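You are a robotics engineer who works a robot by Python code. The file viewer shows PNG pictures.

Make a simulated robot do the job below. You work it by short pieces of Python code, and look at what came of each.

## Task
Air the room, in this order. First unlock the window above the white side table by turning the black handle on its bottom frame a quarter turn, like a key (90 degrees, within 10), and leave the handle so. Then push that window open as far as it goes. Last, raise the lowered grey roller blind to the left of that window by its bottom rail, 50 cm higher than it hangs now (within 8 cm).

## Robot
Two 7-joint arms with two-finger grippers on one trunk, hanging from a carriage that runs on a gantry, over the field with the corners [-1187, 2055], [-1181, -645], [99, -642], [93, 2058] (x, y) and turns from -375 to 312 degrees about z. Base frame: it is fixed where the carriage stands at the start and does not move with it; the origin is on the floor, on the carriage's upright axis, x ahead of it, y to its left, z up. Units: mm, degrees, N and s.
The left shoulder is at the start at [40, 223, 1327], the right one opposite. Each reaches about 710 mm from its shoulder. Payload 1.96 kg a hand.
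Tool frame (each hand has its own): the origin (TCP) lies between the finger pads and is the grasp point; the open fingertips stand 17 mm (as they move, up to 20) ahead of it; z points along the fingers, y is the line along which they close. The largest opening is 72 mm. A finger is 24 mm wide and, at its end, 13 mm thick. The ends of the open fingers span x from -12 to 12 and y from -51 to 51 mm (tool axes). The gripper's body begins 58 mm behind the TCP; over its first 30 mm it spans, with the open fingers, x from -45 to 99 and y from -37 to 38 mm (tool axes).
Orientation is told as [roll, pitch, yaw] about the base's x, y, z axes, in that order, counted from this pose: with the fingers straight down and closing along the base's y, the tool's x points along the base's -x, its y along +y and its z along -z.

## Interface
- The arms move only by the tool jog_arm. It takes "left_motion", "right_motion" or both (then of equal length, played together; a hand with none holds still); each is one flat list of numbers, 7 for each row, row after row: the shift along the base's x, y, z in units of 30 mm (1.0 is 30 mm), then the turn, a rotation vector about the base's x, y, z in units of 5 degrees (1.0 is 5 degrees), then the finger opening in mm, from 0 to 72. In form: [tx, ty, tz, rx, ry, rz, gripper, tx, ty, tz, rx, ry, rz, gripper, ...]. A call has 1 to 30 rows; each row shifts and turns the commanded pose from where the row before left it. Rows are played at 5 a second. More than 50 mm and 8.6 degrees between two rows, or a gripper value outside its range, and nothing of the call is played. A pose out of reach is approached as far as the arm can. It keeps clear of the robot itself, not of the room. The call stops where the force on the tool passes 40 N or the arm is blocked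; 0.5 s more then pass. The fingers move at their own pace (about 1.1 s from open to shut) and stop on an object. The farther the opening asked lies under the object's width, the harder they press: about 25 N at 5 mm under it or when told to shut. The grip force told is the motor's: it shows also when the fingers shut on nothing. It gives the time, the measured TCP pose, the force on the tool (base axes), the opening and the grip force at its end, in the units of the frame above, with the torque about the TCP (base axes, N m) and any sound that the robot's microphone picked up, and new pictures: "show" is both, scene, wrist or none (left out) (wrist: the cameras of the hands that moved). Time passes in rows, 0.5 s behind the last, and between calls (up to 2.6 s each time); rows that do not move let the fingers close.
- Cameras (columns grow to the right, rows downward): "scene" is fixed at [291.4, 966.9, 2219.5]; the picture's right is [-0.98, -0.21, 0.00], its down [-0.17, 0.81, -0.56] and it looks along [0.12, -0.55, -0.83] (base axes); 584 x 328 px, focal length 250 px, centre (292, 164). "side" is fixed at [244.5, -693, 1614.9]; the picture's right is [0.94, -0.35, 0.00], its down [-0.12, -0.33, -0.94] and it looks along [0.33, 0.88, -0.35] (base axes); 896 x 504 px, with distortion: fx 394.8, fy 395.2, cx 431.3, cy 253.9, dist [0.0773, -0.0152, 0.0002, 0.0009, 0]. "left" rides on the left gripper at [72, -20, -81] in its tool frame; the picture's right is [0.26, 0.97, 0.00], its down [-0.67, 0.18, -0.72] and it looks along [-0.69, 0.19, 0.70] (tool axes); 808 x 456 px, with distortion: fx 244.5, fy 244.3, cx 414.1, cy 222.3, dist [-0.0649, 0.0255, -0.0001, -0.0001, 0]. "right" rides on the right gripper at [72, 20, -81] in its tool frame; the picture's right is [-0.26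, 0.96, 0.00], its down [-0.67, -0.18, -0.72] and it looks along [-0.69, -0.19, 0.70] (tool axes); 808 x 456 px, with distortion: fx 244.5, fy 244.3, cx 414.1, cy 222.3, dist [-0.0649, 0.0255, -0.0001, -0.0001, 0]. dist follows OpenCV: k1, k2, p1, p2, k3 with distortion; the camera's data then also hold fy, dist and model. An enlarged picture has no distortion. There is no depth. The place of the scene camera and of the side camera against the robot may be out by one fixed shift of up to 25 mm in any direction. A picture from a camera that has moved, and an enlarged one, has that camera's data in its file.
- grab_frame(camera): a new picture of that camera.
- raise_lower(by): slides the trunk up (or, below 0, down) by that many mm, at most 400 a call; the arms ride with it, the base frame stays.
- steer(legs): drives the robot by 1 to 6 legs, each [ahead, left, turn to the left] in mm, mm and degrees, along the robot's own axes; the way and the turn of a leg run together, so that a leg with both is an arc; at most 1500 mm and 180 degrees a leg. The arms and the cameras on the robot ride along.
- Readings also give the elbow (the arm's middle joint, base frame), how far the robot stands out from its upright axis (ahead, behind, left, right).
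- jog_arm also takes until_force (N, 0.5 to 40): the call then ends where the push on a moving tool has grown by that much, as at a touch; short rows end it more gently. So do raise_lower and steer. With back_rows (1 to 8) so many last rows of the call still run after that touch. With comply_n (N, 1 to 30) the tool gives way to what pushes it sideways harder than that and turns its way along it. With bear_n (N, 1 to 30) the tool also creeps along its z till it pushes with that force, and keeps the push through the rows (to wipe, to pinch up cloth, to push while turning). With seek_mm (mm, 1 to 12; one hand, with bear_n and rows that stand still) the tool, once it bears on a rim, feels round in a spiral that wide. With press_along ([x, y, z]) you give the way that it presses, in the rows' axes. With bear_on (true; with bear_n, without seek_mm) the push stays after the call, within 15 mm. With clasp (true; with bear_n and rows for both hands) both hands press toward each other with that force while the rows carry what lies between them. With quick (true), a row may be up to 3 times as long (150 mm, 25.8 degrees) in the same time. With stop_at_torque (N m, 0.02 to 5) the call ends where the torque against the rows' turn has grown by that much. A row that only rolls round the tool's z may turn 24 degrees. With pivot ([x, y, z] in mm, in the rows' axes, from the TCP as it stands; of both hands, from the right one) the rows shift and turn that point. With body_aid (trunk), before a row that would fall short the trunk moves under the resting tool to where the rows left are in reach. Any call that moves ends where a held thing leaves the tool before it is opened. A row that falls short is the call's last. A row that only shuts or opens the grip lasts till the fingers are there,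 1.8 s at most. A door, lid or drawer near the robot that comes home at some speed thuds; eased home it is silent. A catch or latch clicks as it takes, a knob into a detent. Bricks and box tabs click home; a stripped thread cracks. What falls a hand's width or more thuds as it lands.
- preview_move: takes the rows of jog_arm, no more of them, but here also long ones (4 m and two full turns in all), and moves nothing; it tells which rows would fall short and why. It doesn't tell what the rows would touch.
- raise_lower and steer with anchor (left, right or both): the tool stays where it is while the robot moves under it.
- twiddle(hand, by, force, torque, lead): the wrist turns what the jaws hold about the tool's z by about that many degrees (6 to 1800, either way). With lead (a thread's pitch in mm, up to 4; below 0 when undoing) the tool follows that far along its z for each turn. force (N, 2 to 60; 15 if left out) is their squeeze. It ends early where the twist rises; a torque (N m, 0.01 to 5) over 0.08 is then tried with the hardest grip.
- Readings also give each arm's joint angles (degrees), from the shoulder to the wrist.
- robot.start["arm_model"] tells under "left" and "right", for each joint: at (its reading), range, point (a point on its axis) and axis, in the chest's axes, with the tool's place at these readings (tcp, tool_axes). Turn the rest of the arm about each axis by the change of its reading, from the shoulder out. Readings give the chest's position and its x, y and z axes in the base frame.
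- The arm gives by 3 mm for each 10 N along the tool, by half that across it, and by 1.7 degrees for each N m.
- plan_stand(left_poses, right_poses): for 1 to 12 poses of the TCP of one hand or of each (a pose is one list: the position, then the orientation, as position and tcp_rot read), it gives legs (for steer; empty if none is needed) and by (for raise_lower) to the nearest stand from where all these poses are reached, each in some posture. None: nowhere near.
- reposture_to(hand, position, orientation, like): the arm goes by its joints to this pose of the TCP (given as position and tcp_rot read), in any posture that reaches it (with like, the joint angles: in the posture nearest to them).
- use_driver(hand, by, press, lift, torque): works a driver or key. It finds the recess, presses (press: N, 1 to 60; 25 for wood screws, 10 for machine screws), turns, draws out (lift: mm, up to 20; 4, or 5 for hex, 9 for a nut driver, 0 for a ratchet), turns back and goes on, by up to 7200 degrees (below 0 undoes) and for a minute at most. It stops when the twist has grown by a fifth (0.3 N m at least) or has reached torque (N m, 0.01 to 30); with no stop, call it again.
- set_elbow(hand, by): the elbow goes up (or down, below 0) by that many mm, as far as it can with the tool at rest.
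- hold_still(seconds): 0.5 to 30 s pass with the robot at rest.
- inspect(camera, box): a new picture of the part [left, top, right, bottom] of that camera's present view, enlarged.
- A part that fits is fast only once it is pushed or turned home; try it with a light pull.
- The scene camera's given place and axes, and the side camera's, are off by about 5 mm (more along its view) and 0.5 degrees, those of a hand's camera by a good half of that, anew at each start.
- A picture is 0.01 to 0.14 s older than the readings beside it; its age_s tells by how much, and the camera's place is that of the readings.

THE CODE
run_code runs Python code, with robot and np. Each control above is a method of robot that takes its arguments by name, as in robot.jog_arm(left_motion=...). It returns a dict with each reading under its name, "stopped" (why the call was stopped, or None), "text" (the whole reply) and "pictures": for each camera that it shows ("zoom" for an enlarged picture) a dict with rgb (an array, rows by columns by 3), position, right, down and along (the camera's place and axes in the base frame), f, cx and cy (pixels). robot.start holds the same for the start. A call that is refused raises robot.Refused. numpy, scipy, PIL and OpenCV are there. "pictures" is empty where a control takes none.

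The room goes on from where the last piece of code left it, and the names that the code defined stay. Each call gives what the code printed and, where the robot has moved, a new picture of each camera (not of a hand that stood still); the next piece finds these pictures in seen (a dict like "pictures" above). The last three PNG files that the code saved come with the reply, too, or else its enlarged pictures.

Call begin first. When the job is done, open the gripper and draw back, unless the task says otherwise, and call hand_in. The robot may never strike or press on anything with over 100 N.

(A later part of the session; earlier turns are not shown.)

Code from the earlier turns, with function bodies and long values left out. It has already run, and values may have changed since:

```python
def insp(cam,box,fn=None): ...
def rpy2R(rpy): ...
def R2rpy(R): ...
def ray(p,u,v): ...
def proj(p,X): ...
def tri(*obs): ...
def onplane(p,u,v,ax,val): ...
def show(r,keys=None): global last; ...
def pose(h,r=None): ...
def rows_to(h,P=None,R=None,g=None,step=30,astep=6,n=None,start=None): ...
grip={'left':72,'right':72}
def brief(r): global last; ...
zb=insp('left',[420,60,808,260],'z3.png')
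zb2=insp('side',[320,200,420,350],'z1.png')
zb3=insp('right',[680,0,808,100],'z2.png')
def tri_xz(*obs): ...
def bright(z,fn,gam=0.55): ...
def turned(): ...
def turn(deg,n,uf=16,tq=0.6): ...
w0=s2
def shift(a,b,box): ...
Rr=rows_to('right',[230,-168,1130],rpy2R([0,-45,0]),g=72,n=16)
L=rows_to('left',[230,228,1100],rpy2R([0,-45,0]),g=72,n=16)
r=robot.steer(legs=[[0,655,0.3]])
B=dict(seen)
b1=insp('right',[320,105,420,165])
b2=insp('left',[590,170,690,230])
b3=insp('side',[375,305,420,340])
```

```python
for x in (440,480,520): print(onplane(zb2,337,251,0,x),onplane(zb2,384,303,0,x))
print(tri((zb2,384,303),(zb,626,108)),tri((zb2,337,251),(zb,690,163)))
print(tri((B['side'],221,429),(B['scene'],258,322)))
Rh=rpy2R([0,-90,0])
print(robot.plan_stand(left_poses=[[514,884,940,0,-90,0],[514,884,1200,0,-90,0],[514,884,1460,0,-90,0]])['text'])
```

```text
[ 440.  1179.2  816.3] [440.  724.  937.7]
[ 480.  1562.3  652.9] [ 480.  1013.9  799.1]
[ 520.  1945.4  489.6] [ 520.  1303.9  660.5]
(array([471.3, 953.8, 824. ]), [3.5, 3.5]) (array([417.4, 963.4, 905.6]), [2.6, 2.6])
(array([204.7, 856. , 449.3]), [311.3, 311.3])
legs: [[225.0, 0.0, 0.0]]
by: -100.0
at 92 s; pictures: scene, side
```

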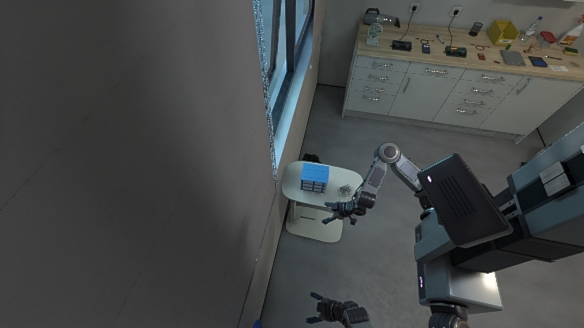

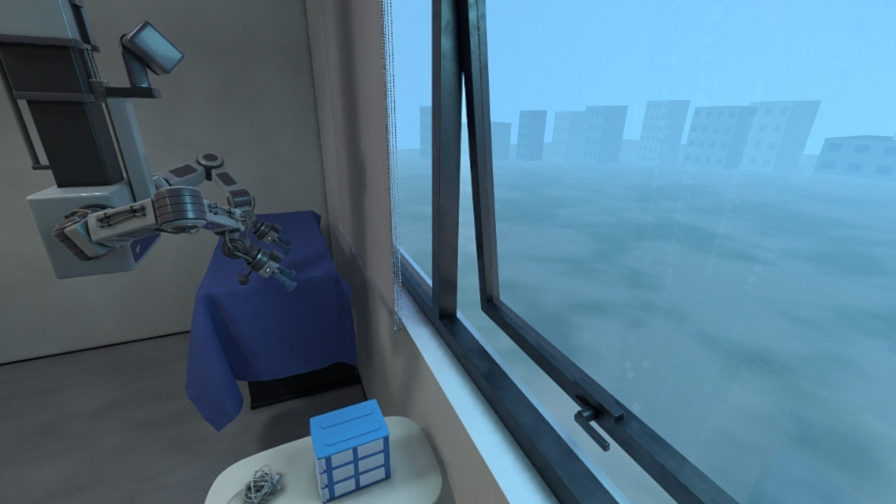

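```python
r=robot.jog_arm(left_motion=rows_to('left',[230,860,1130],rpy2R([0,0,0]),step=20));brief(r)
f1=robot.grab_frame(camera='left')['pictures']['left'];bright(f1,'z1.png')
r=robot.jog_arm(left_motion=rows_to('left',[230,740,1130],rpy2R([0,0,15]),step=20));brief(r)
f2=robot.grab_frame(camera='left')['pictures']['left'];bright(f2,'z2.png')
f3=insp('side',[170,190,400,440]);bright(f3,'z3.png',0.7)
```

```text
t 94.5 stopped: None
  left [229.6, 858.7, 1129.0] [-0.1, -0.1, 0.0] F [0.0, -0.7, -0.6] M [-0.02, 0.0, -0.01] op 72.3 0.1 q [119.0, 27.3, 50.9, 88.6, 65.5, -26.0, -31.7] el [53.0, 969.9, 1427.9]
  right [231.8, 478.1, 1128.7] [-0.2, -45.1, 0.0] F [0.6, 0.6, 0.4] M [-0.01, 0.04, -0.01] op 72.1 0.1 q [113.9, 34.6, 57.6, 122.9, 59.2, 38.0, -7.5] el [46.3, 295.2, 1402.1]
  > left joints allow a turn about the tool's z of: [200.0, -210.0]
  base [-210.7, 651.1, -0.4] chest [-208.0, 648.9, 1326.5]
t 96.1 stopped: None
  left [229.5, 739.8, 1129.7] [0.4, 0.0, 14.8] F [-0.4, -0.4, -0.1] M [-0.01, 0.02, 0.02] op 72.3 0.0 q [113.8, 8.8, 60.1, 78.9, 69.2, -27.9, -5.9] el [76.0, 885.3, 1419.1]
  right [231.8, 478.2, 1128.7] [-0.2, -45.1, 0.0] F [0.1, 0.5, 0.6] M [0.02, -0.01, 0.03] op 72.1 0.2 q [114.2, 34.6, 57.7, 123.0, 59.4, 37.7, -7.3] el [46.3, 295.2, 1402.1]
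  > left joints allow a turn about the tool's z of: [210.0, -180.0]
  base [-210.7, 651.1, -0.4] chest [-209.7, 648.3, 1324.7]
at 96 s; pictures: scene, left, side, z1.png, z2.png, z3.png
```

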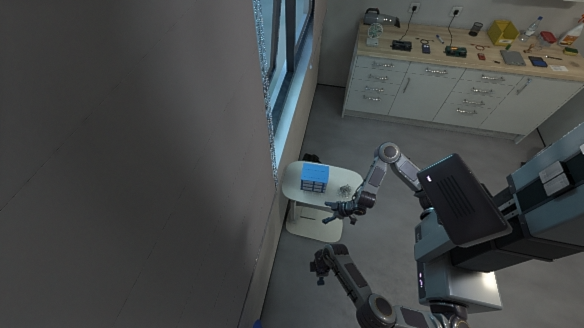

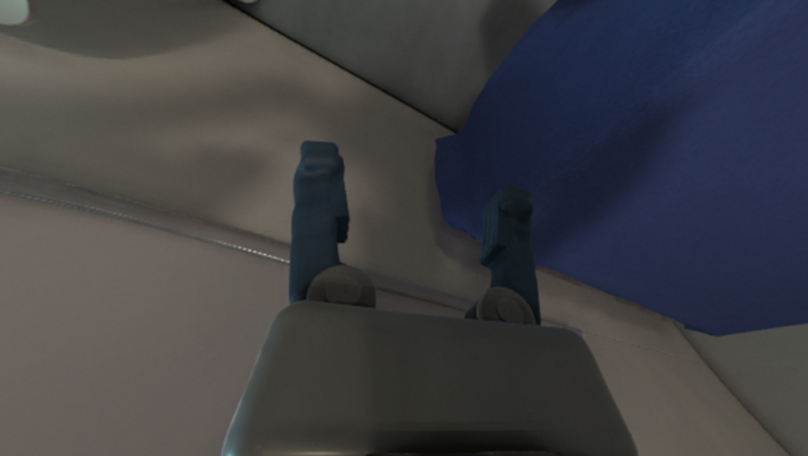

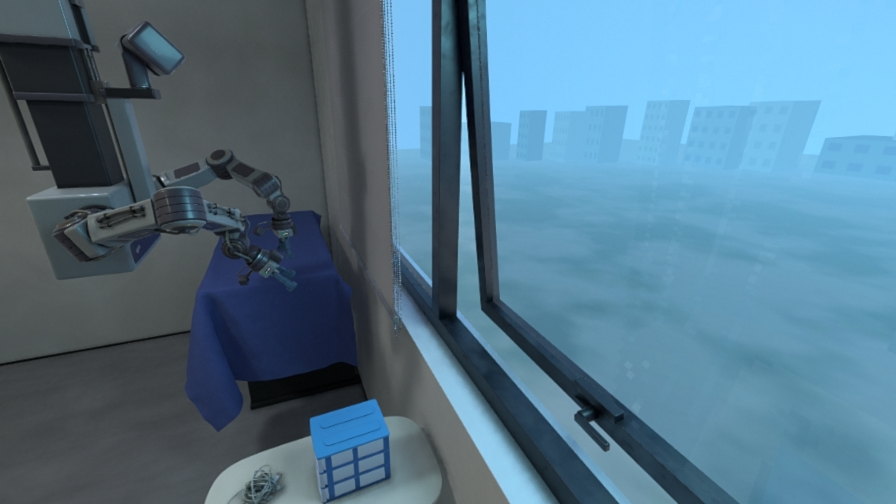

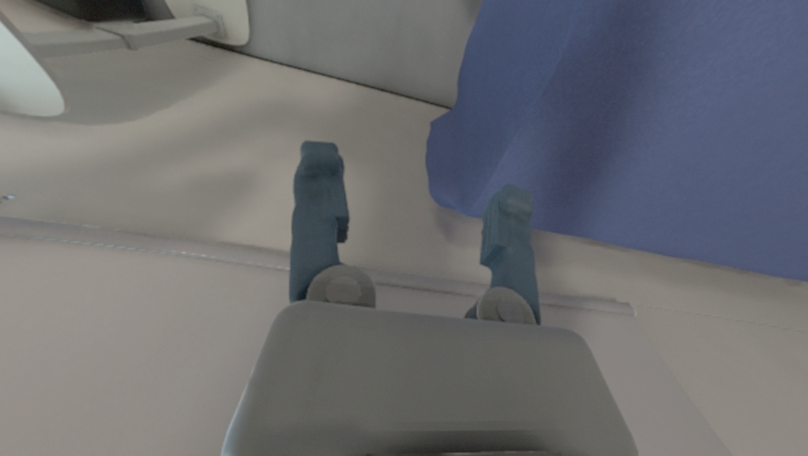

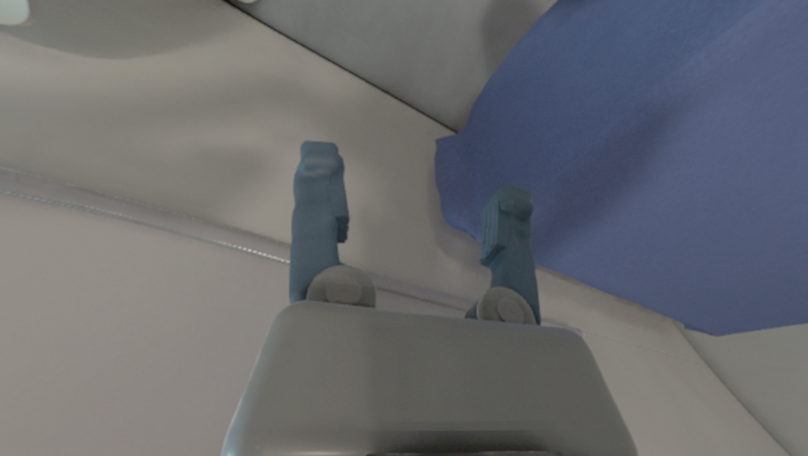

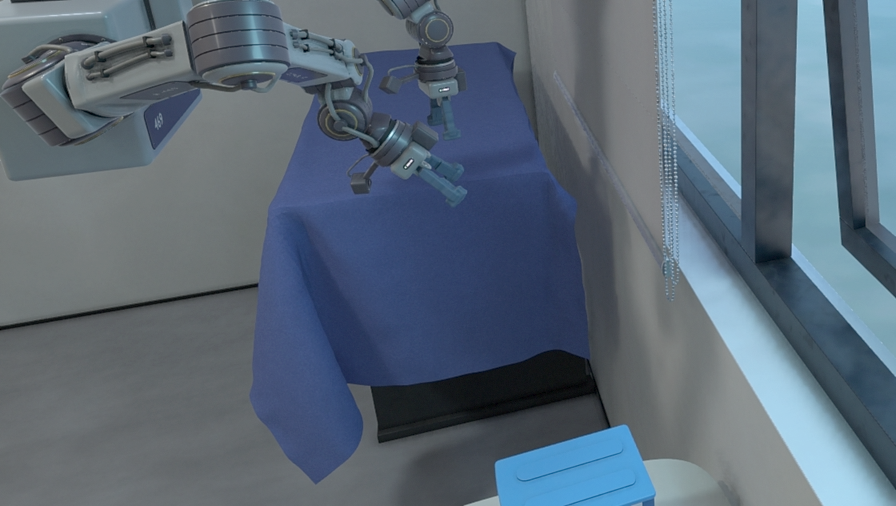

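```python
print('drape tip',tri((f1,437,204),(f2,446,221),(f3,576,206)))
print('top corner',tri((f1,475,216),(f3,548,174)),tri((f1,475,216),(B['left'],520,92)))
print('low tip',tri((f1,430,123),(f2,436,140),(f3,589,358)))
for z in (820,860,900): print(z,onplane(f1,480,205,2,z),onplane(f1,530,110,2,z),onplane(f1,580,15,2,z),onplane(f3,400,195,2,z),onplane(f3,280,207,2,z))
```

```text
drape tip (array([476.2, 972.4, 815.4]), [4.1, 2.2, 3.1])
top corner (array([ 428.3, 1027.4,  881.4]), [5.7, 5.7]) (array([ 406.5, 1012.2,  915.3]), [1.0, 1.0])
low tip (array([480.5, 979.1, 402.2]), [2.1, 2.3, 4.1])
820 [ 455.  1063.3  820. ] [ 250.9 1051.2  820. ] [ 132.5 1044.1  820. ] [ 103.6 1157.6  820. ] [-145. 1184.  820.]
860 [ 424.3 1040.2  860. ] [ 241.2 1029.4  860. ] [ 135.1 1023.   860. ] [ 110.7 1064.5  860. ] [-125.4 1089.5  860. ]
900 [ 393.5 1017.1  900. ] [ 231.6 1007.6  900. ] [ 137.6 1001.9  900. ] [117.8 971.4 900. ] [-105.8  995.1  900. ]
at 96 s; pictures: none, as the robot has not moved
```

```python
grip['left']=30
L=rows_to('left',[320,860,1085],Rh,g=30,n=18)
Rr=rows_to('right',[230,520,1150],rpy2R([0,-45,45]),g=72,n=18)
print(robot.preview_move(left_motion=L,right_motion=Rr)['text'])
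r=robot.jog_arm(left_motion=L,right_motion=Rr,until_force=10);brief(r)
r=robot.steer(legs=[[110,0,0.3]]);brief(r)
r=robot.raise_lower(by=-150,until_force=8);brief(r)
```

```text
every row is in reach
t 103.6 stopped: None
  left [321.2, 860.9, 1085.6] [-134.9, -89.9, 134.6] F [0.0, -0.7, 0.0] M [0.01, 0.01, 0.01] op 30.1 0.0 q [102.2, 0.8, 0.0, 96.6, -8.6, 84.3, -8.6] el [94.6, 872.6, 1353.5]
  right [231.0, 520.3, 1151.0] [0.1, -44.9, 44.7] F [0.7, -0.6, 0.0] M [0.03, -0.02, 0.01] op 72.1 0.0 q [115.6, 50.2, 55.2, 118.5, 27.4, 8.2, -70.8] el [1.1, 239.1, 1392.2]
  > left joints allow a turn about the tool's z of: [260.0, -290.0]
  > right joints allow a turn about the tool's z of: [250.0, -110.0]
  base [-210.7, 651.1, -0.4] chest [-207.5, 647.9, 1324.2]
t 105.0 stopped: None
  left [429.0, 865.1, 1085.8] [-136.2, -89.8, 136.1] F [-0.5, 0.1, 0.2] M [-0.02, 0.0, 0.0] op 30.1 0.0 q [102.3, 0.8, 0.0, 96.7, -8.5, 84.4, -8.7] el [202.0, 873.0, 1354.2]
  right [341.3, 522.9, 1151.2] [0.0, -44.9, 45.0] F [-0.5, -0.4, 0.0] M [0.02, 0.01, -0.03] op 72.1 0.1 q [115.6, 50.2, 55.2, 118.5, 27.4, 8.2, -70.8] el [115.0, 238.1, 1387.8]
  base [-98.9, 652.8, 0.1] chest [-99.1, 647.1, 1325.9]
t 114.9 stopped: None
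  left [429.5, 863.6, 936.2] [-136.2, -89.8, 136.1] F [-0.2, -0.1, -0.3] M [-0.01, 0.02, 0.0] op 30.1 0.1 q [102.6, 0.7, 0.3, 96.9, -7.2, 84.3, -7.6] el [201.3, 872.8, 1204.2]
  right [341.1, 523.3, 1001.8] [0.0, -44.9, 45.0] F [0.5, 0.0, -1.4] M [0.02, 0.0, -0.03] op 72.1 0.0 q [116.0, 50.1, 55.0, 118.6, 27.4, 8.1, -70.5] el [114.5, 238.5, 1242.8]
  base [-98.5, 652.8, 0.1] chest [-98.5, 648.6, 1175.0]
at 115 s; pictures: scene, right, left, side
```

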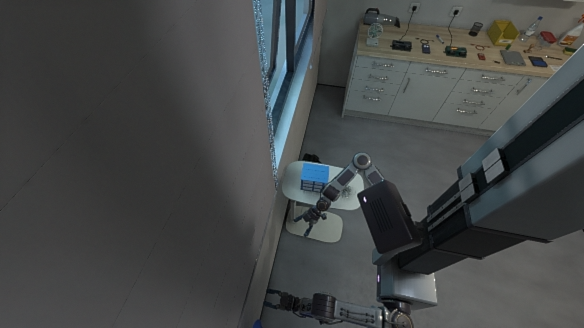

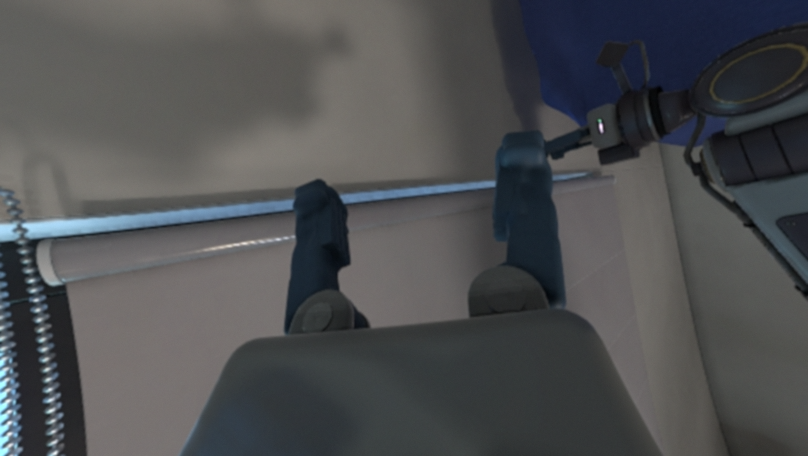

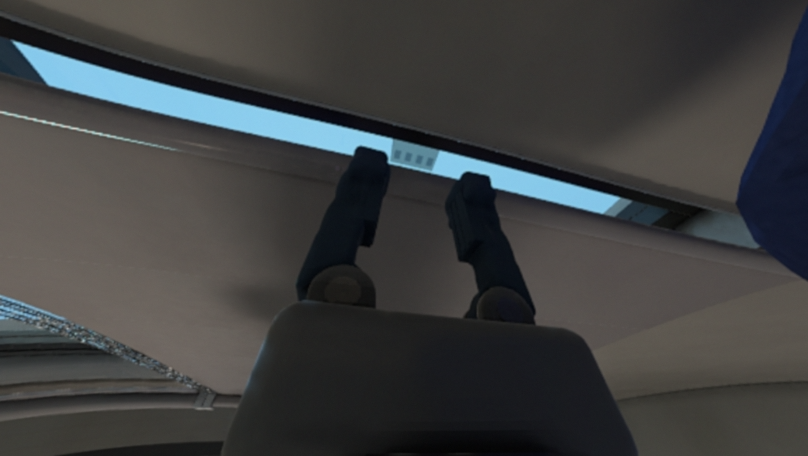

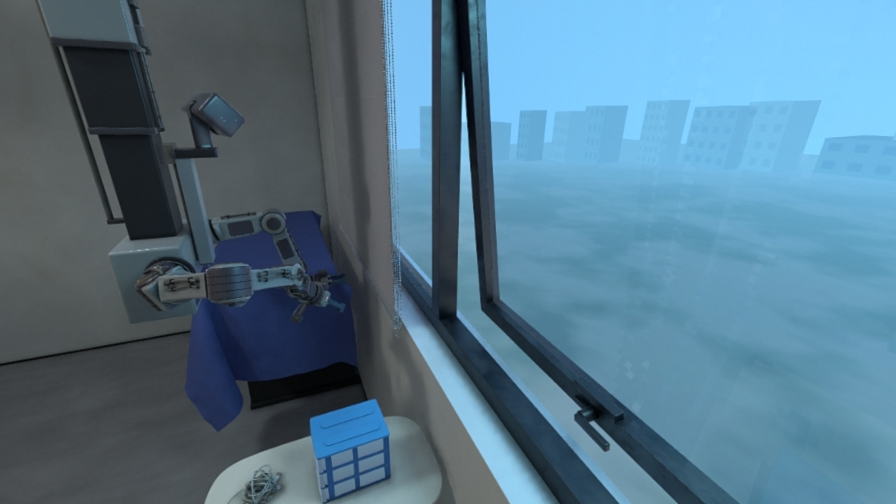

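```python
r=robot.jog_arm(right_motion=rows_to('right',[380,600,1000],rpy2R([0,-45,68]),step=15),until_force=8);brief(r)
r=robot.jog_arm(left_motion=rows_to('left',[500,864,940],Rh,step=8),until_force=3);brief(r)
g1=robot.grab_frame(camera='right')['pictures']['right']
uv=proj(g1,[[510,864,960]])[0];print(uv)
g2=insp('right',[int(uv[0]-70),int(uv[1]-40),int(uv[0]+70),int(uv[1]+40)]);bright(g2,'z1.png')
print(proj(g2,[[519,864,968],[519,864,1000],[550,864,955]]))
```

```text
t 119.6 stopped: None
  left [429.3, 863.6, 935.8] [-135.9, -90.0, 136.0] F [0.2, -0.5, 0.0] M [-0.04, -0.01, -0.03] op 30.1 0.1 q [102.5, 0.8, 0.3, 96.9, -7.2, 84.3, -7.6] el [201.3, 872.8, 1204.2]
  right [379.8, 599.2, 997.6] [0.2, -45.0, 68.1] F [-0.3, -0.9, 0.2] M [0.05, 0.0, -0.02] op 72.1 0.1 q [109.8, 31.9, 56.6, 94.5, 19.4, -15.8, -84.3] el [162.1, 309.3, 1238.1]
  > right joints allow a turn about the tool's z of: [280.0, -140.0]
  base [-98.5, 652.8, 0.1] chest [-98.6, 648.6, 1175.0]
t 123.7 stopped: None
  left [499.9, 863.0, 939.8] [-133.4, -89.9, 133.3] F [0.2, 0.2, -0.7] M [-0.02, 0.01, 0.02] op 30.1 0.0 q [98.2, 2.3, 3.0, 77.4, -5.1, 69.1, -8.0] el [203.8, 879.6, 1186.3]
  right [379.8, 599.2, 997.6] [0.2, -45.0, 68.1] F [-0.1, -0.1, 0.9] M [-0.02, -0.04, 0.04] op 72.1 0.0 q [109.8, 31.9, 56.6, 94.5, 19.4, -15.8, -84.3] el [162.1, 309.3, 1238.1]
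  > left joints allow a turn about the tool's z of: [230.0, -320.0]
  base [-98.5, 652.8, 0.1] chest [-98.6, 648.6, 1175.0]
[427.77351112 194.36312039]
[[385.98717026 264.99440283]
 [406.29297392 370.56016882]
 [293.024274   244.93540865]]
at 124 s; pictures: scene, right, left, side, z1.png
```

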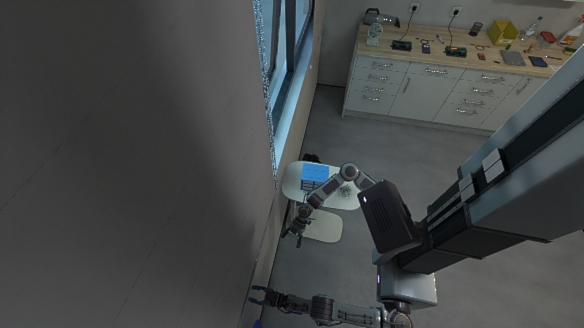

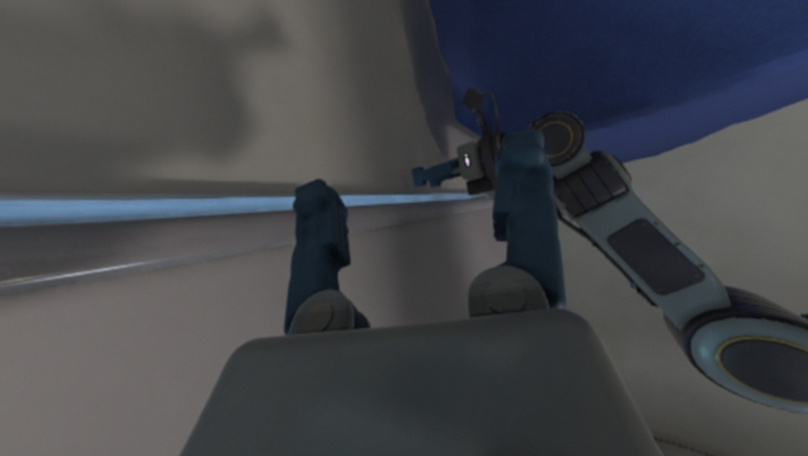

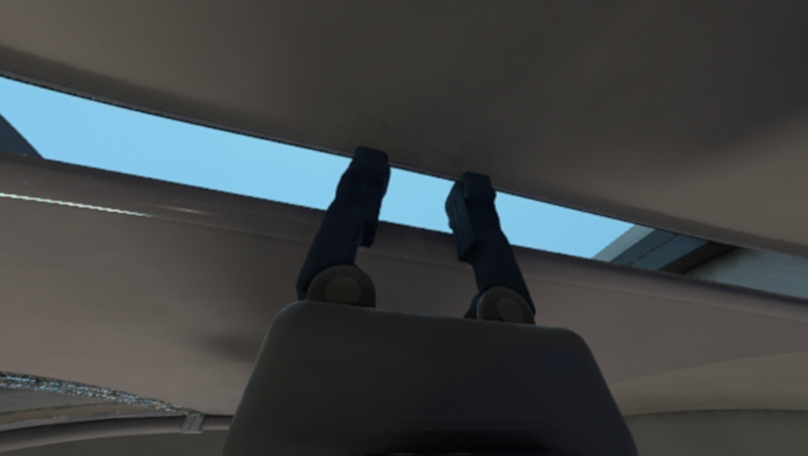

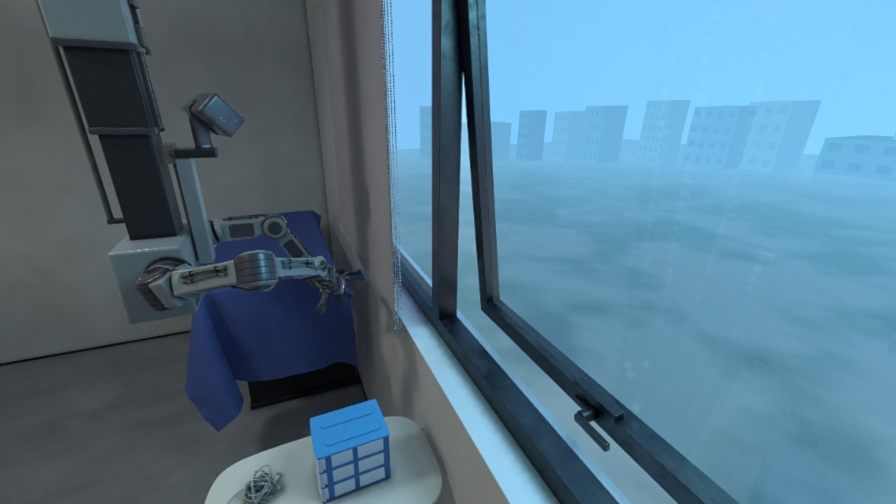

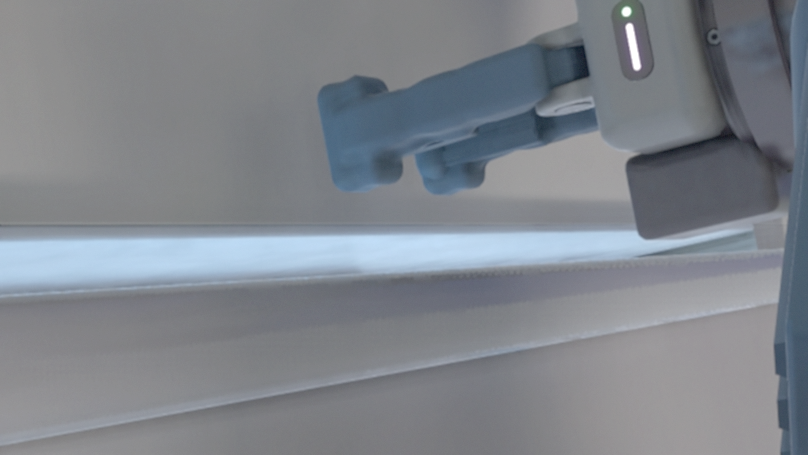

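```python
pl=seen['left']
print('rail lower silhouette',tri_xz((pl,420,227),(g2,400,273)),'wall edge',tri_xz((pl,420,172),(g2,400,227)))
r=robot.jog_arm(left_motion=rows_to('left',[511,864,942],Rh,step=4),until_force=3);brief(r)
r=robot.jog_arm(left_motion=[0,0,0.06,0,0,0,30]*14,until_force=2);brief(r)
g3=insp('right',[int(uv[0]-70),int(uv[1]-40),int(uv[0]+70),int(uv[1]+40)]);bright(g3,'z1.png')
k0=insp('side',[330,200,420,345]);bright(k0,'z2.png',0.7)
```

```text
rail lower silhouette [520.1 970.4] wall edge [546.8 949.8]
t 124.8 stopped: None
  left [510.2, 863.8, 940.8] [-142.6, -90.0, 142.6] F [0.6, -0.5, -0.1] M [0.01, 0.0, 0.01] op 30.1 0.2 q [97.3, 2.3, 3.1, 74.0, -4.9, 66.5, -7.9] el [203.4, 880.1, 1181.0]
  right [379.9, 599.3, 997.6] [0.2, -45.0, 68.1] F [-0.2, -1.1, -0.4] M [0.02, 0.01, -0.01] op 72.1 0.0 q [109.8, 31.9, 56.6, 94.6, 19.4, -15.8, -84.3] el [162.1, 309.3, 1238.1]
  > left joints allow a turn about the tool's z of: [230.0, -320.0]
  base [-98.5, 652.8, 0.1] chest [-98.5, 648.6, 1175.0]
t 128.3 stopped: stopped in row 14 (left hand): the force on the tool changed by as much as was asked; the commanded pose now lies on the row's line, as far along as the tool got
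  left [511.6, 864.8, 963.5] [-146.9, -89.9, 147.0] F [-0.5, 0.8, -0.2] M [-0.02, 0.03, 0.0] op 30.1 0.1 q [102.0, 2.6, 3.3, 78.1, -4.8, 66.0, -8.1] el [200.0, 880.0, 1203.1]
  right [379.8, 599.2, 997.6] [0.2, -45.0, 68.1] F [0.1, -0.7, -0.6] M [-0.02, 0.0, -0.03] op 72.1 0.1 q [109.8, 31.9, 56.6, 94.5, 19.4, -15.8, -84.3] el [162.1, 309.3, 1238.1]
  > left joints allow a turn about the tool's z of: [230.0, -320.0]
  > stopped in row 14 (left hand): the force on the tool changed by as much as was asked; the commanded pose now lies on the row's line, as far along as the tool got
  base [-98.5, 652.8, 0.1] chest [-98.6, 648.6, 1175.0]
at 128 s; pictures: scene, left, side, z1.png, z2.png
```

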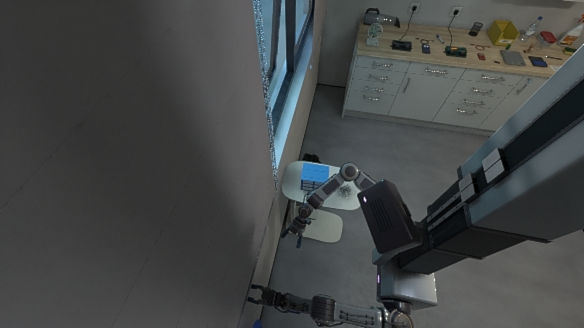

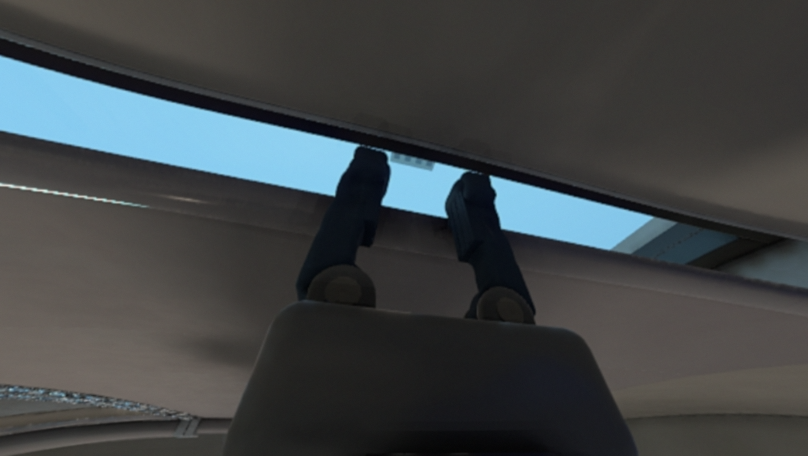

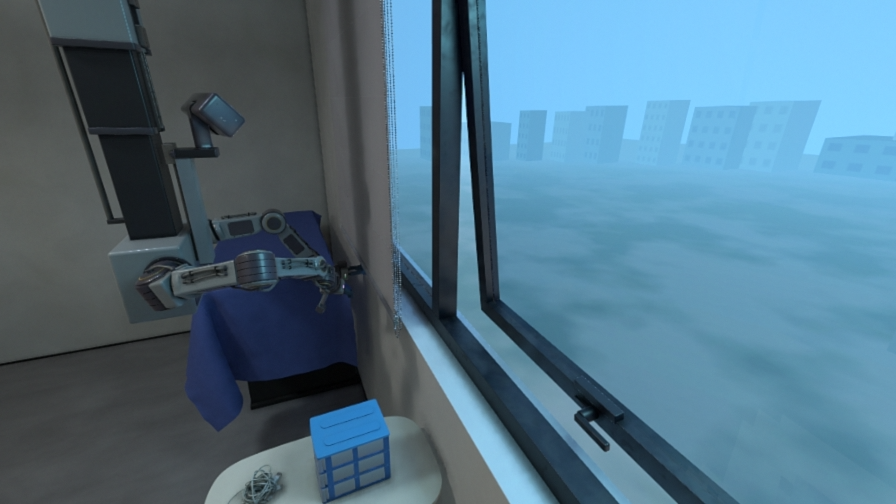

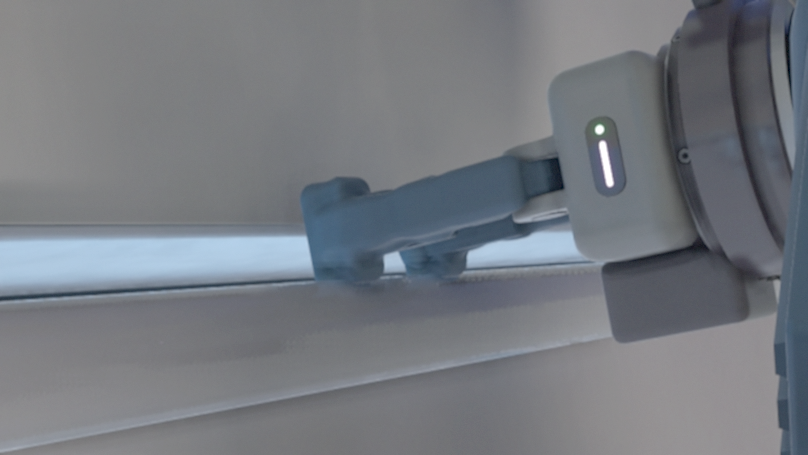

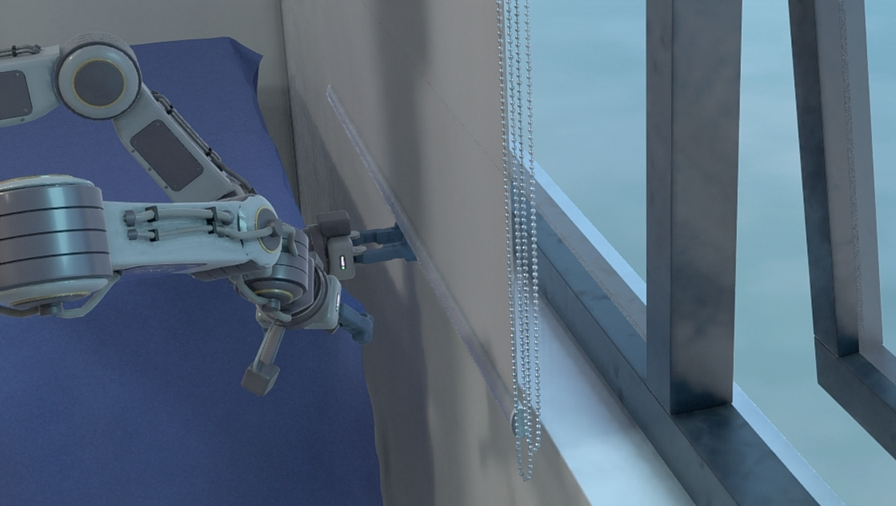

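```python
r=robot.jog_arm(left_motion=[0,0,0.13,0,0,0,30]*10,until_force=25);brief(r)
g3=insp('right',[int(uv[0]-70),int(uv[1]-10),int(uv[0]+70),int(uv[1]+70)]);bright(g3,'z1.png')
k0=insp('side',[330,200,420,345]);bright(k0,'z2.png',0.7)
print(robot.preview_move(left_motion=[0,0,1,0,0,0,30]*16)['text'])
```

```text
t 130.8 stopped: None
  left [510.5, 863.5, 1001.6] [-14.2, -90.0, 14.1] F [0.8, 0.0, -2.7] M [0.03, 0.02, -0.03] op 30.1 0.1 q [109.9, 3.2, 3.7, 84.8, -4.2, 64.6, -8.4] el [194.5, 882.1, 1237.9]
  right [379.7, 599.2, 997.5] [0.2, -45.0, 68.1] F [0.4, -0.2, 0.7] M [0.0, 0.01, 0.02] op 72.1 0.1 q [109.8, 31.9, 56.6, 94.5, 19.4, -15.8, -84.3] el [162.1, 309.3, 1238.1]
  > left joints allow a turn about the tool's z of: [220.0, -320.0]
  base [-98.6, 652.8, 0.1] chest [-98.7, 648.5, 1175.0]
every row is in reach
at 131 s; pictures: scene, left, side, z1.png, z2.png
```

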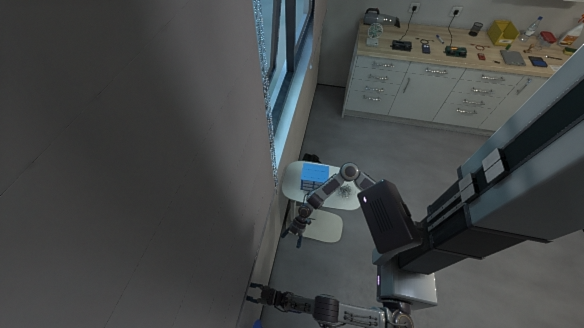

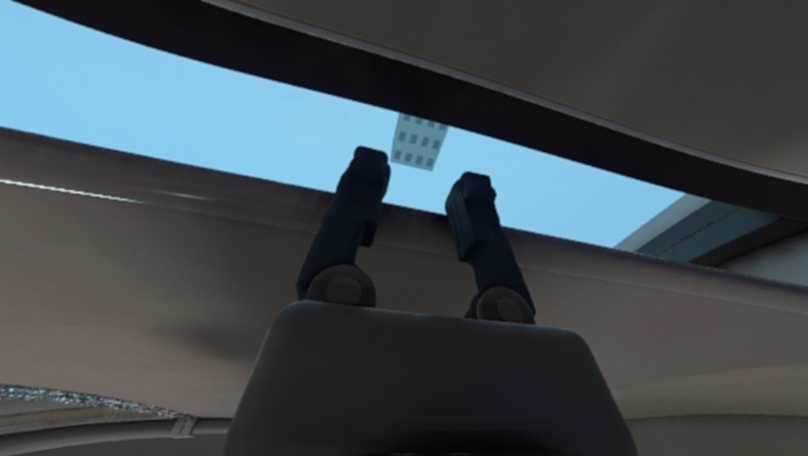

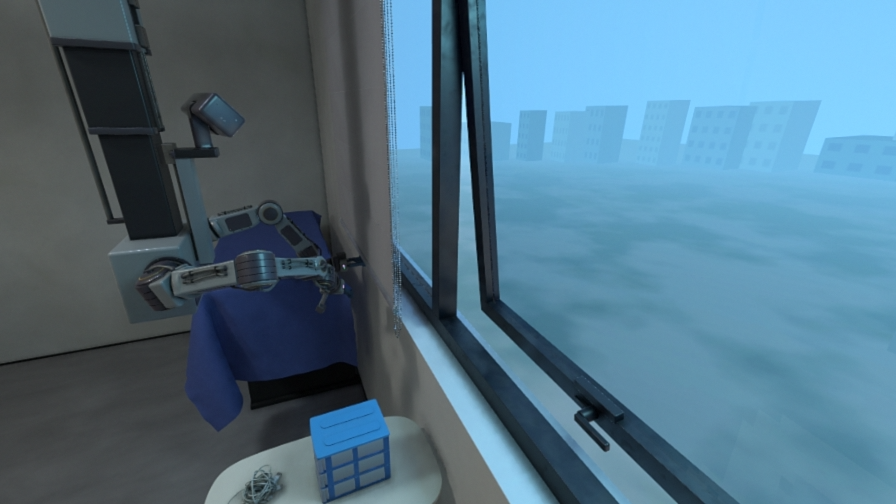

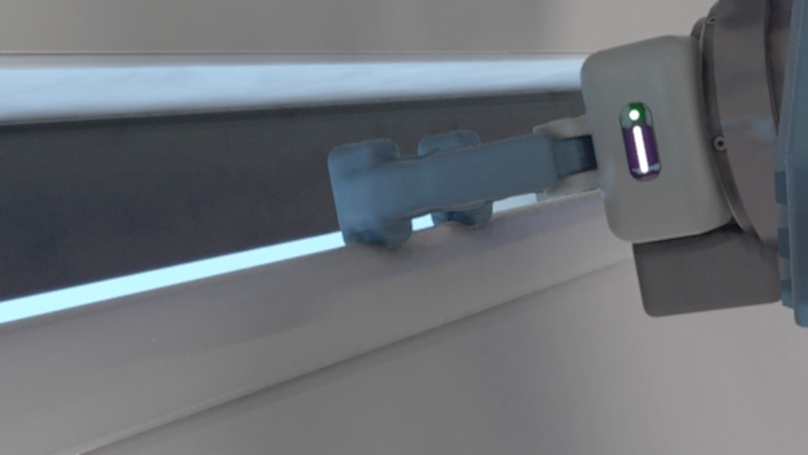

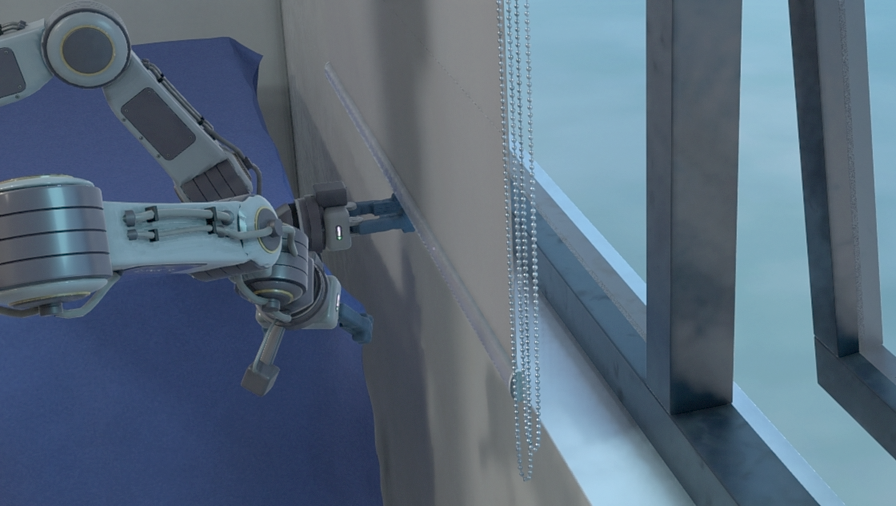

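```python
r=robot.jog_arm(left_motion=rows_to('left',[511.5,864,1161],Rh,step=8),until_force=15);brief(r)
if not r['stopped']:
    r=robot.raise_lower(by=150,until_force=15);brief(r)
```

```text
t 137.8 stopped: None
  left [510.2, 863.6, 1162.3] [-37.5, -90.0, 37.3] F [-2.6, -0.2, -3.3] M [0.03, 0.0, -0.04] op 30.1 0.0 q [137.2, 6.3, 6.9, 96.2, 1.1, 48.6, -8.5] el [136.0, 894.5, 1343.1]
  right [377.3, 599.7, 997.7] [0.3, -45.0, 68.1] F [0.0, 0.4, 0.2] M [0.01, -0.05, -0.01] op 72.1 0.1 q [109.8, 31.9, 56.6, 94.5, 19.4, -15.8, -84.3] el [162.1, 309.3, 1238.1]
  > left joints allow a turn about the tool's z of: [70.0, -310.0]
  base [-98.5, 652.8, 0.1] chest [-99.7, 648.0, 1174.2]
t 147.7 stopped: None
  left [510.4, 863.8, 1310.2] [-33.3, -90.0, 33.2] F [-2.4, -0.3, -3.1] M [0.0, 0.02, 0.0] op 30.1 0.1 q [137.5, 6.7, 7.3, 96.2, 1.2, 48.3, -9.0] el [134.2, 895.2, 1494.4]
  right [378.5, 599.6, 1147.6] [0.3, -45.0, 68.1] F [-0.4, -0.3, 0.8] M [-0.03, 0.0, -0.03] op 72.1 0.1 q [110.2, 31.8, 56.5, 94.6, 19.4, -16.0, -84.0] el [167.2, 308.5, 1388.3]
  base [-98.5, 652.8, 0.1] chest [-99.8, 647.8, 1321.3]
at 148 s; pictures: scene, right, left, side
```

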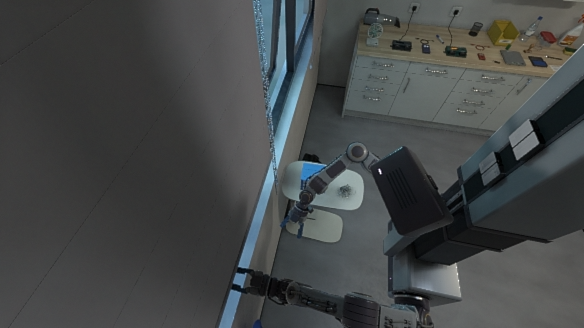

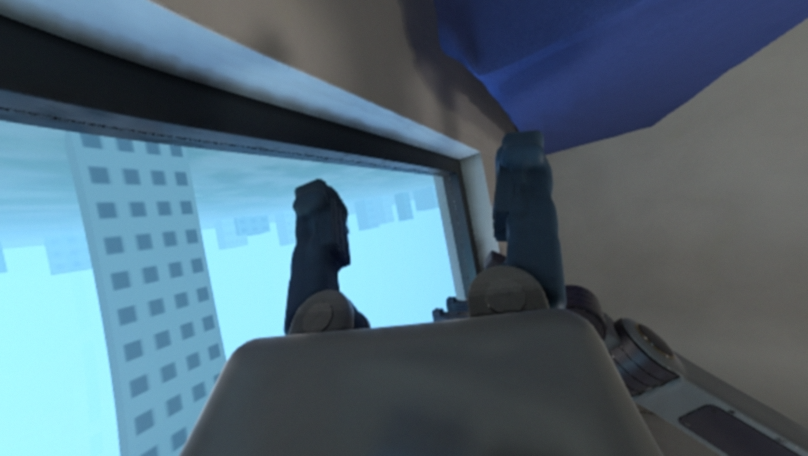

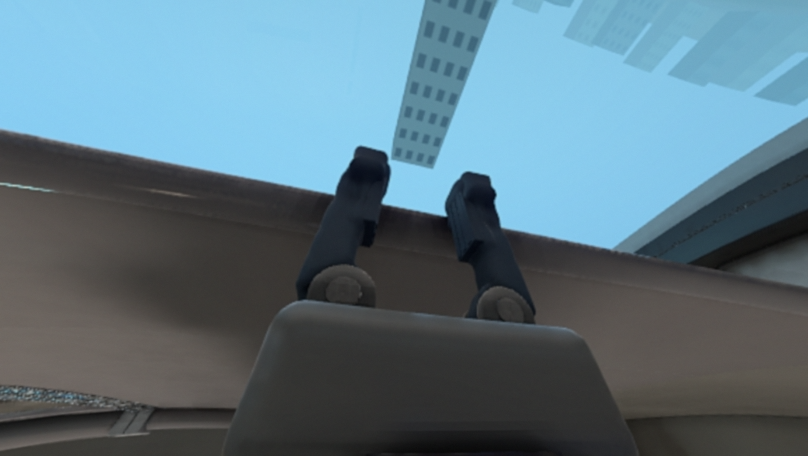

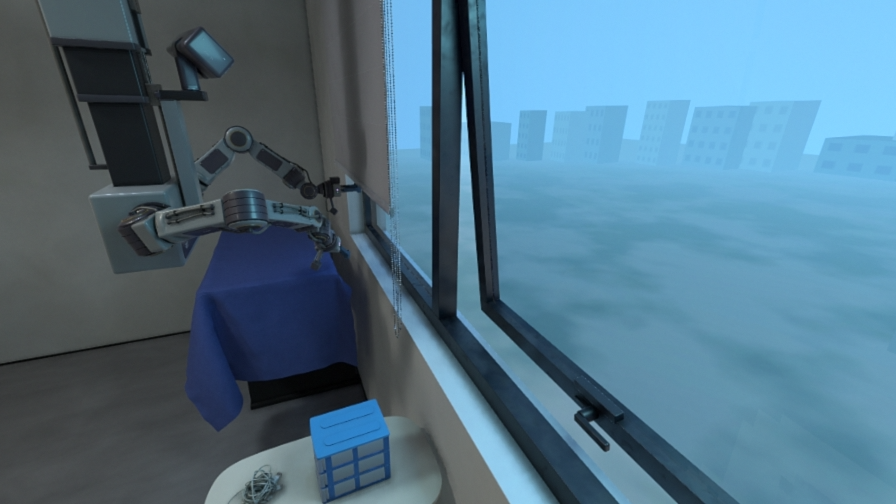

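```python
r=robot.raise_lower(by=151,until_force=15);brief(r)
k1=insp('side',[320,110,430,200]);bright(k1,'z1.png',0.7)
r=robot.jog_arm(left_motion=[0,0,-0.15,0,0,0,30]*8);brief(r)
r=robot.hold_still(seconds=3)
k2=insp('side',[320,110,430,200]);bright(k2,'z2.png',0.7)
```

```text
t 157.7 stopped: None
  left [512.1, 862.7, 1462.4] [-45.9, -90.0, 45.9] F [-2.0, -0.7, -3.0] M [0.0, -0.01, -0.01] op 30.1 0.2 q [137.1, 6.8, 7.3, 96.2, 1.1, 48.6, -9.1] el [140.0, 896.6, 1646.9]
  right [377.5, 598.7, 1298.8] [0.3, -45.0, 68.1] F [-0.5, 0.3, 0.2] M [0.01, 0.0, -0.03] op 72.1 0.1 q [109.9, 32.0, 56.6, 94.7, 19.4, -15.8, -84.3] el [165.5, 305.5, 1540.7]
  base [-98.5, 652.8, 0.1] chest [-100.5, 648.8, 1475.4]
t 159.7 stopped: None
  left [512.7, 864.2, 1427.9] [-166.3, -90.0, 166.2] F [-0.5, -0.2, 0.4] M [0.0, -0.05, -0.01] op 30.1 0.1 q [131.7, 6.1, 6.5, 95.2, -0.4, 53.2, -9.3] el [154.4, 897.3, 1626.1]
  right [377.8, 598.8, 1299.1] [0.2, -45.0, 68.1] F [-0.2, 0.0, 0.2] M [-0.02, 0.03, -0.01] op 72.1 0.1 q [109.9, 32.0, 56.6, 94.7, 19.4, -15.8, -84.3] el [165.5, 305.5, 1540.7]
  > left joints allow a turn about the tool's z of: [210.0, -310.0]
  base [-98.5, 652.8, 0.1] chest [-100.2, 648.9, 1475.4]
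at 163 s; pictures: scene, right, left, side, z1.png, z2.png
```

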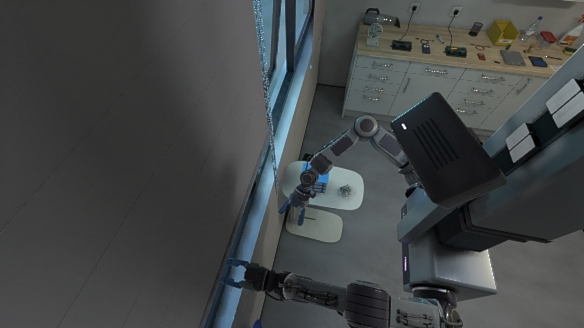

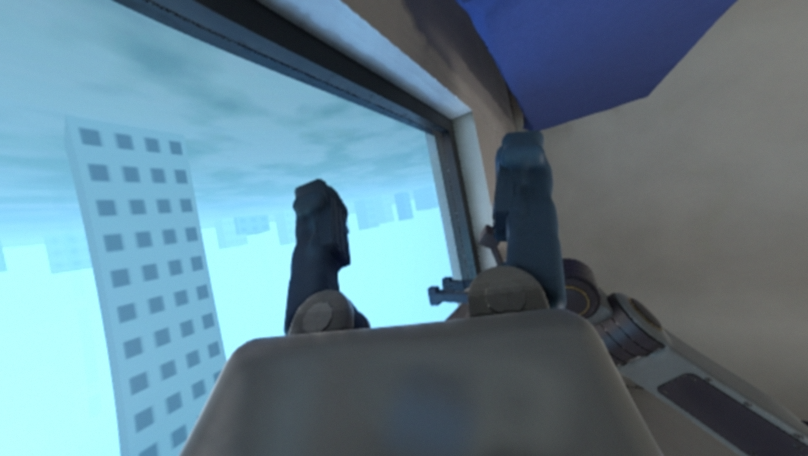

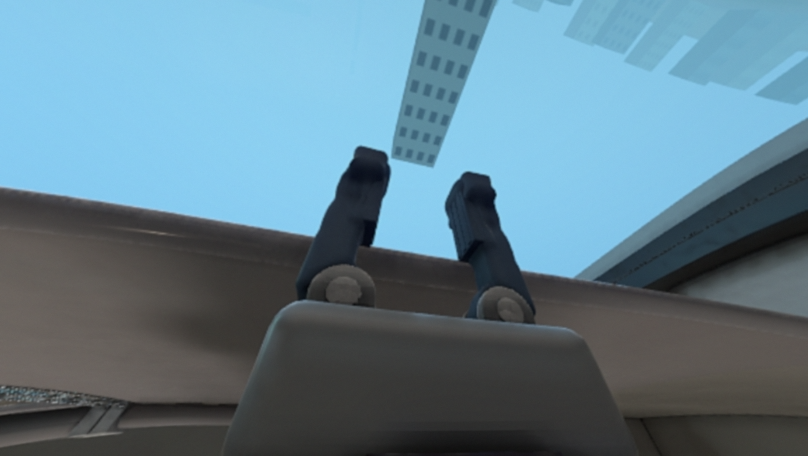

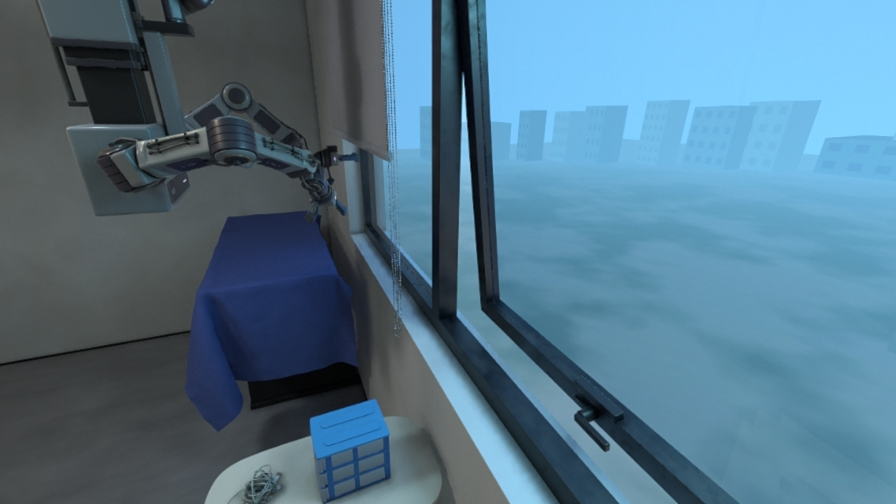

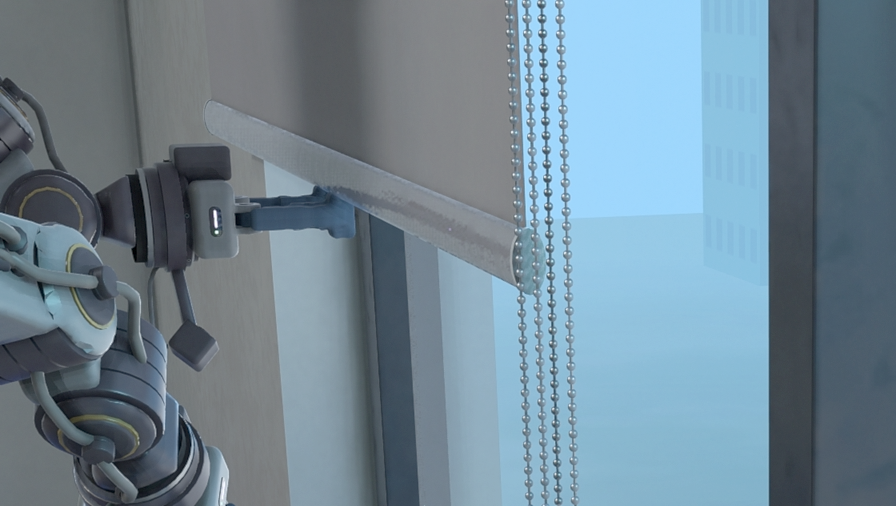

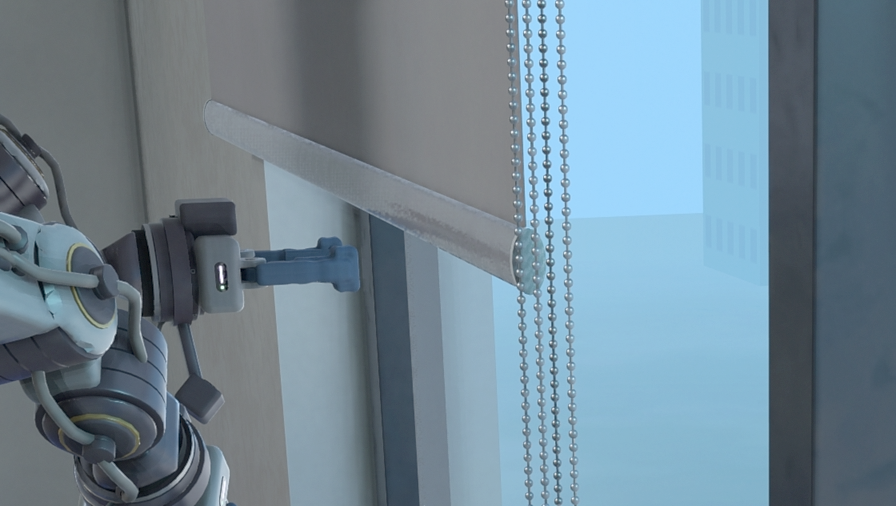

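```python
r=robot.steer(legs=[[-300,0,0]]);brief(r)
grip['left']=72
r=robot.jog_arm(left_motion=[0,0,-0.5,0,0,0,72]*6);brief(r)
r=robot.hold_still(seconds=8)
k3=insp('side',[320,110,430,200]);bright(k3,'z1.png',0.7)
print('rail shift since release',shift(k2,k3,(440,190,550,300)))
print('cap before',onplane(b3,421,238,1,357),'now',onplane(k3,529,262,1,357))
w3=insp('side',[490,340,660,470]);print('window shift',shift(w0,w3,(520,260,660,440)));bright(w3,'z2.png',0.7)
```

```text
t 164.9 stopped: None
  left [212.3, 865.4, 1428.5] [-144.6, -89.8, 144.7] F [0.8, 0.5, -0.3] M [0.0, 0.03, -0.01] op 30.1 0.1 q [131.8, 6.2, 6.6, 95.3, -0.4, 53.2, -9.3] el [-144.7, 896.6, 1626.1]
  right [79.5, 600.6, 1299.5] [0.2, -44.9, 68.3] F [-0.3, -0.1, -0.7] M [-0.02, 0.02, 0.02] op 72.1 0.0 q [109.9, 31.9, 56.6, 94.6, 19.4, -15.8, -84.2] el [-133.8, 306.8, 1541.4]
  base [-398.9, 645.9, 0.1] chest [-398.6, 648.0, 1475.2]
t 166.7 stopped: None
  left [211.7, 865.5, 1338.0] [-155.3, -89.9, 155.5] F [1.1, 0.2, -0.3] M [0.01, 0.0, -0.01] op 71.8 0.0 q [116.2, 4.0, 4.5, 88.6, -3.6, 62.2, -8.9] el [-114.9, 885.6, 1564.0]
  right [79.0, 600.7, 1299.5] [0.2, -44.9, 68.3] F [-0.4, -1.6, 0.2] M [-0.02, 0.03, -0.01] op 72.1 0.1 q [109.9, 31.9, 56.6, 94.6, 19.4, -15.8, -84.2] el [-133.8, 306.8, 1541.4]
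  > left joints allow a turn about the tool's z of: [220.0, -320.0]
  base [-399.3, 645.9, 0.1] chest [-399.1, 648.0, 1475.2]
rail shift since release (0, 0, 0.988)
cap before [517.9 357.  982.2] now [ 517.5  357.  1482.4]
window shift (0, 0, 0.999)
at 175 s; pictures: scene, right, left, side, z1.png, z2.png
```

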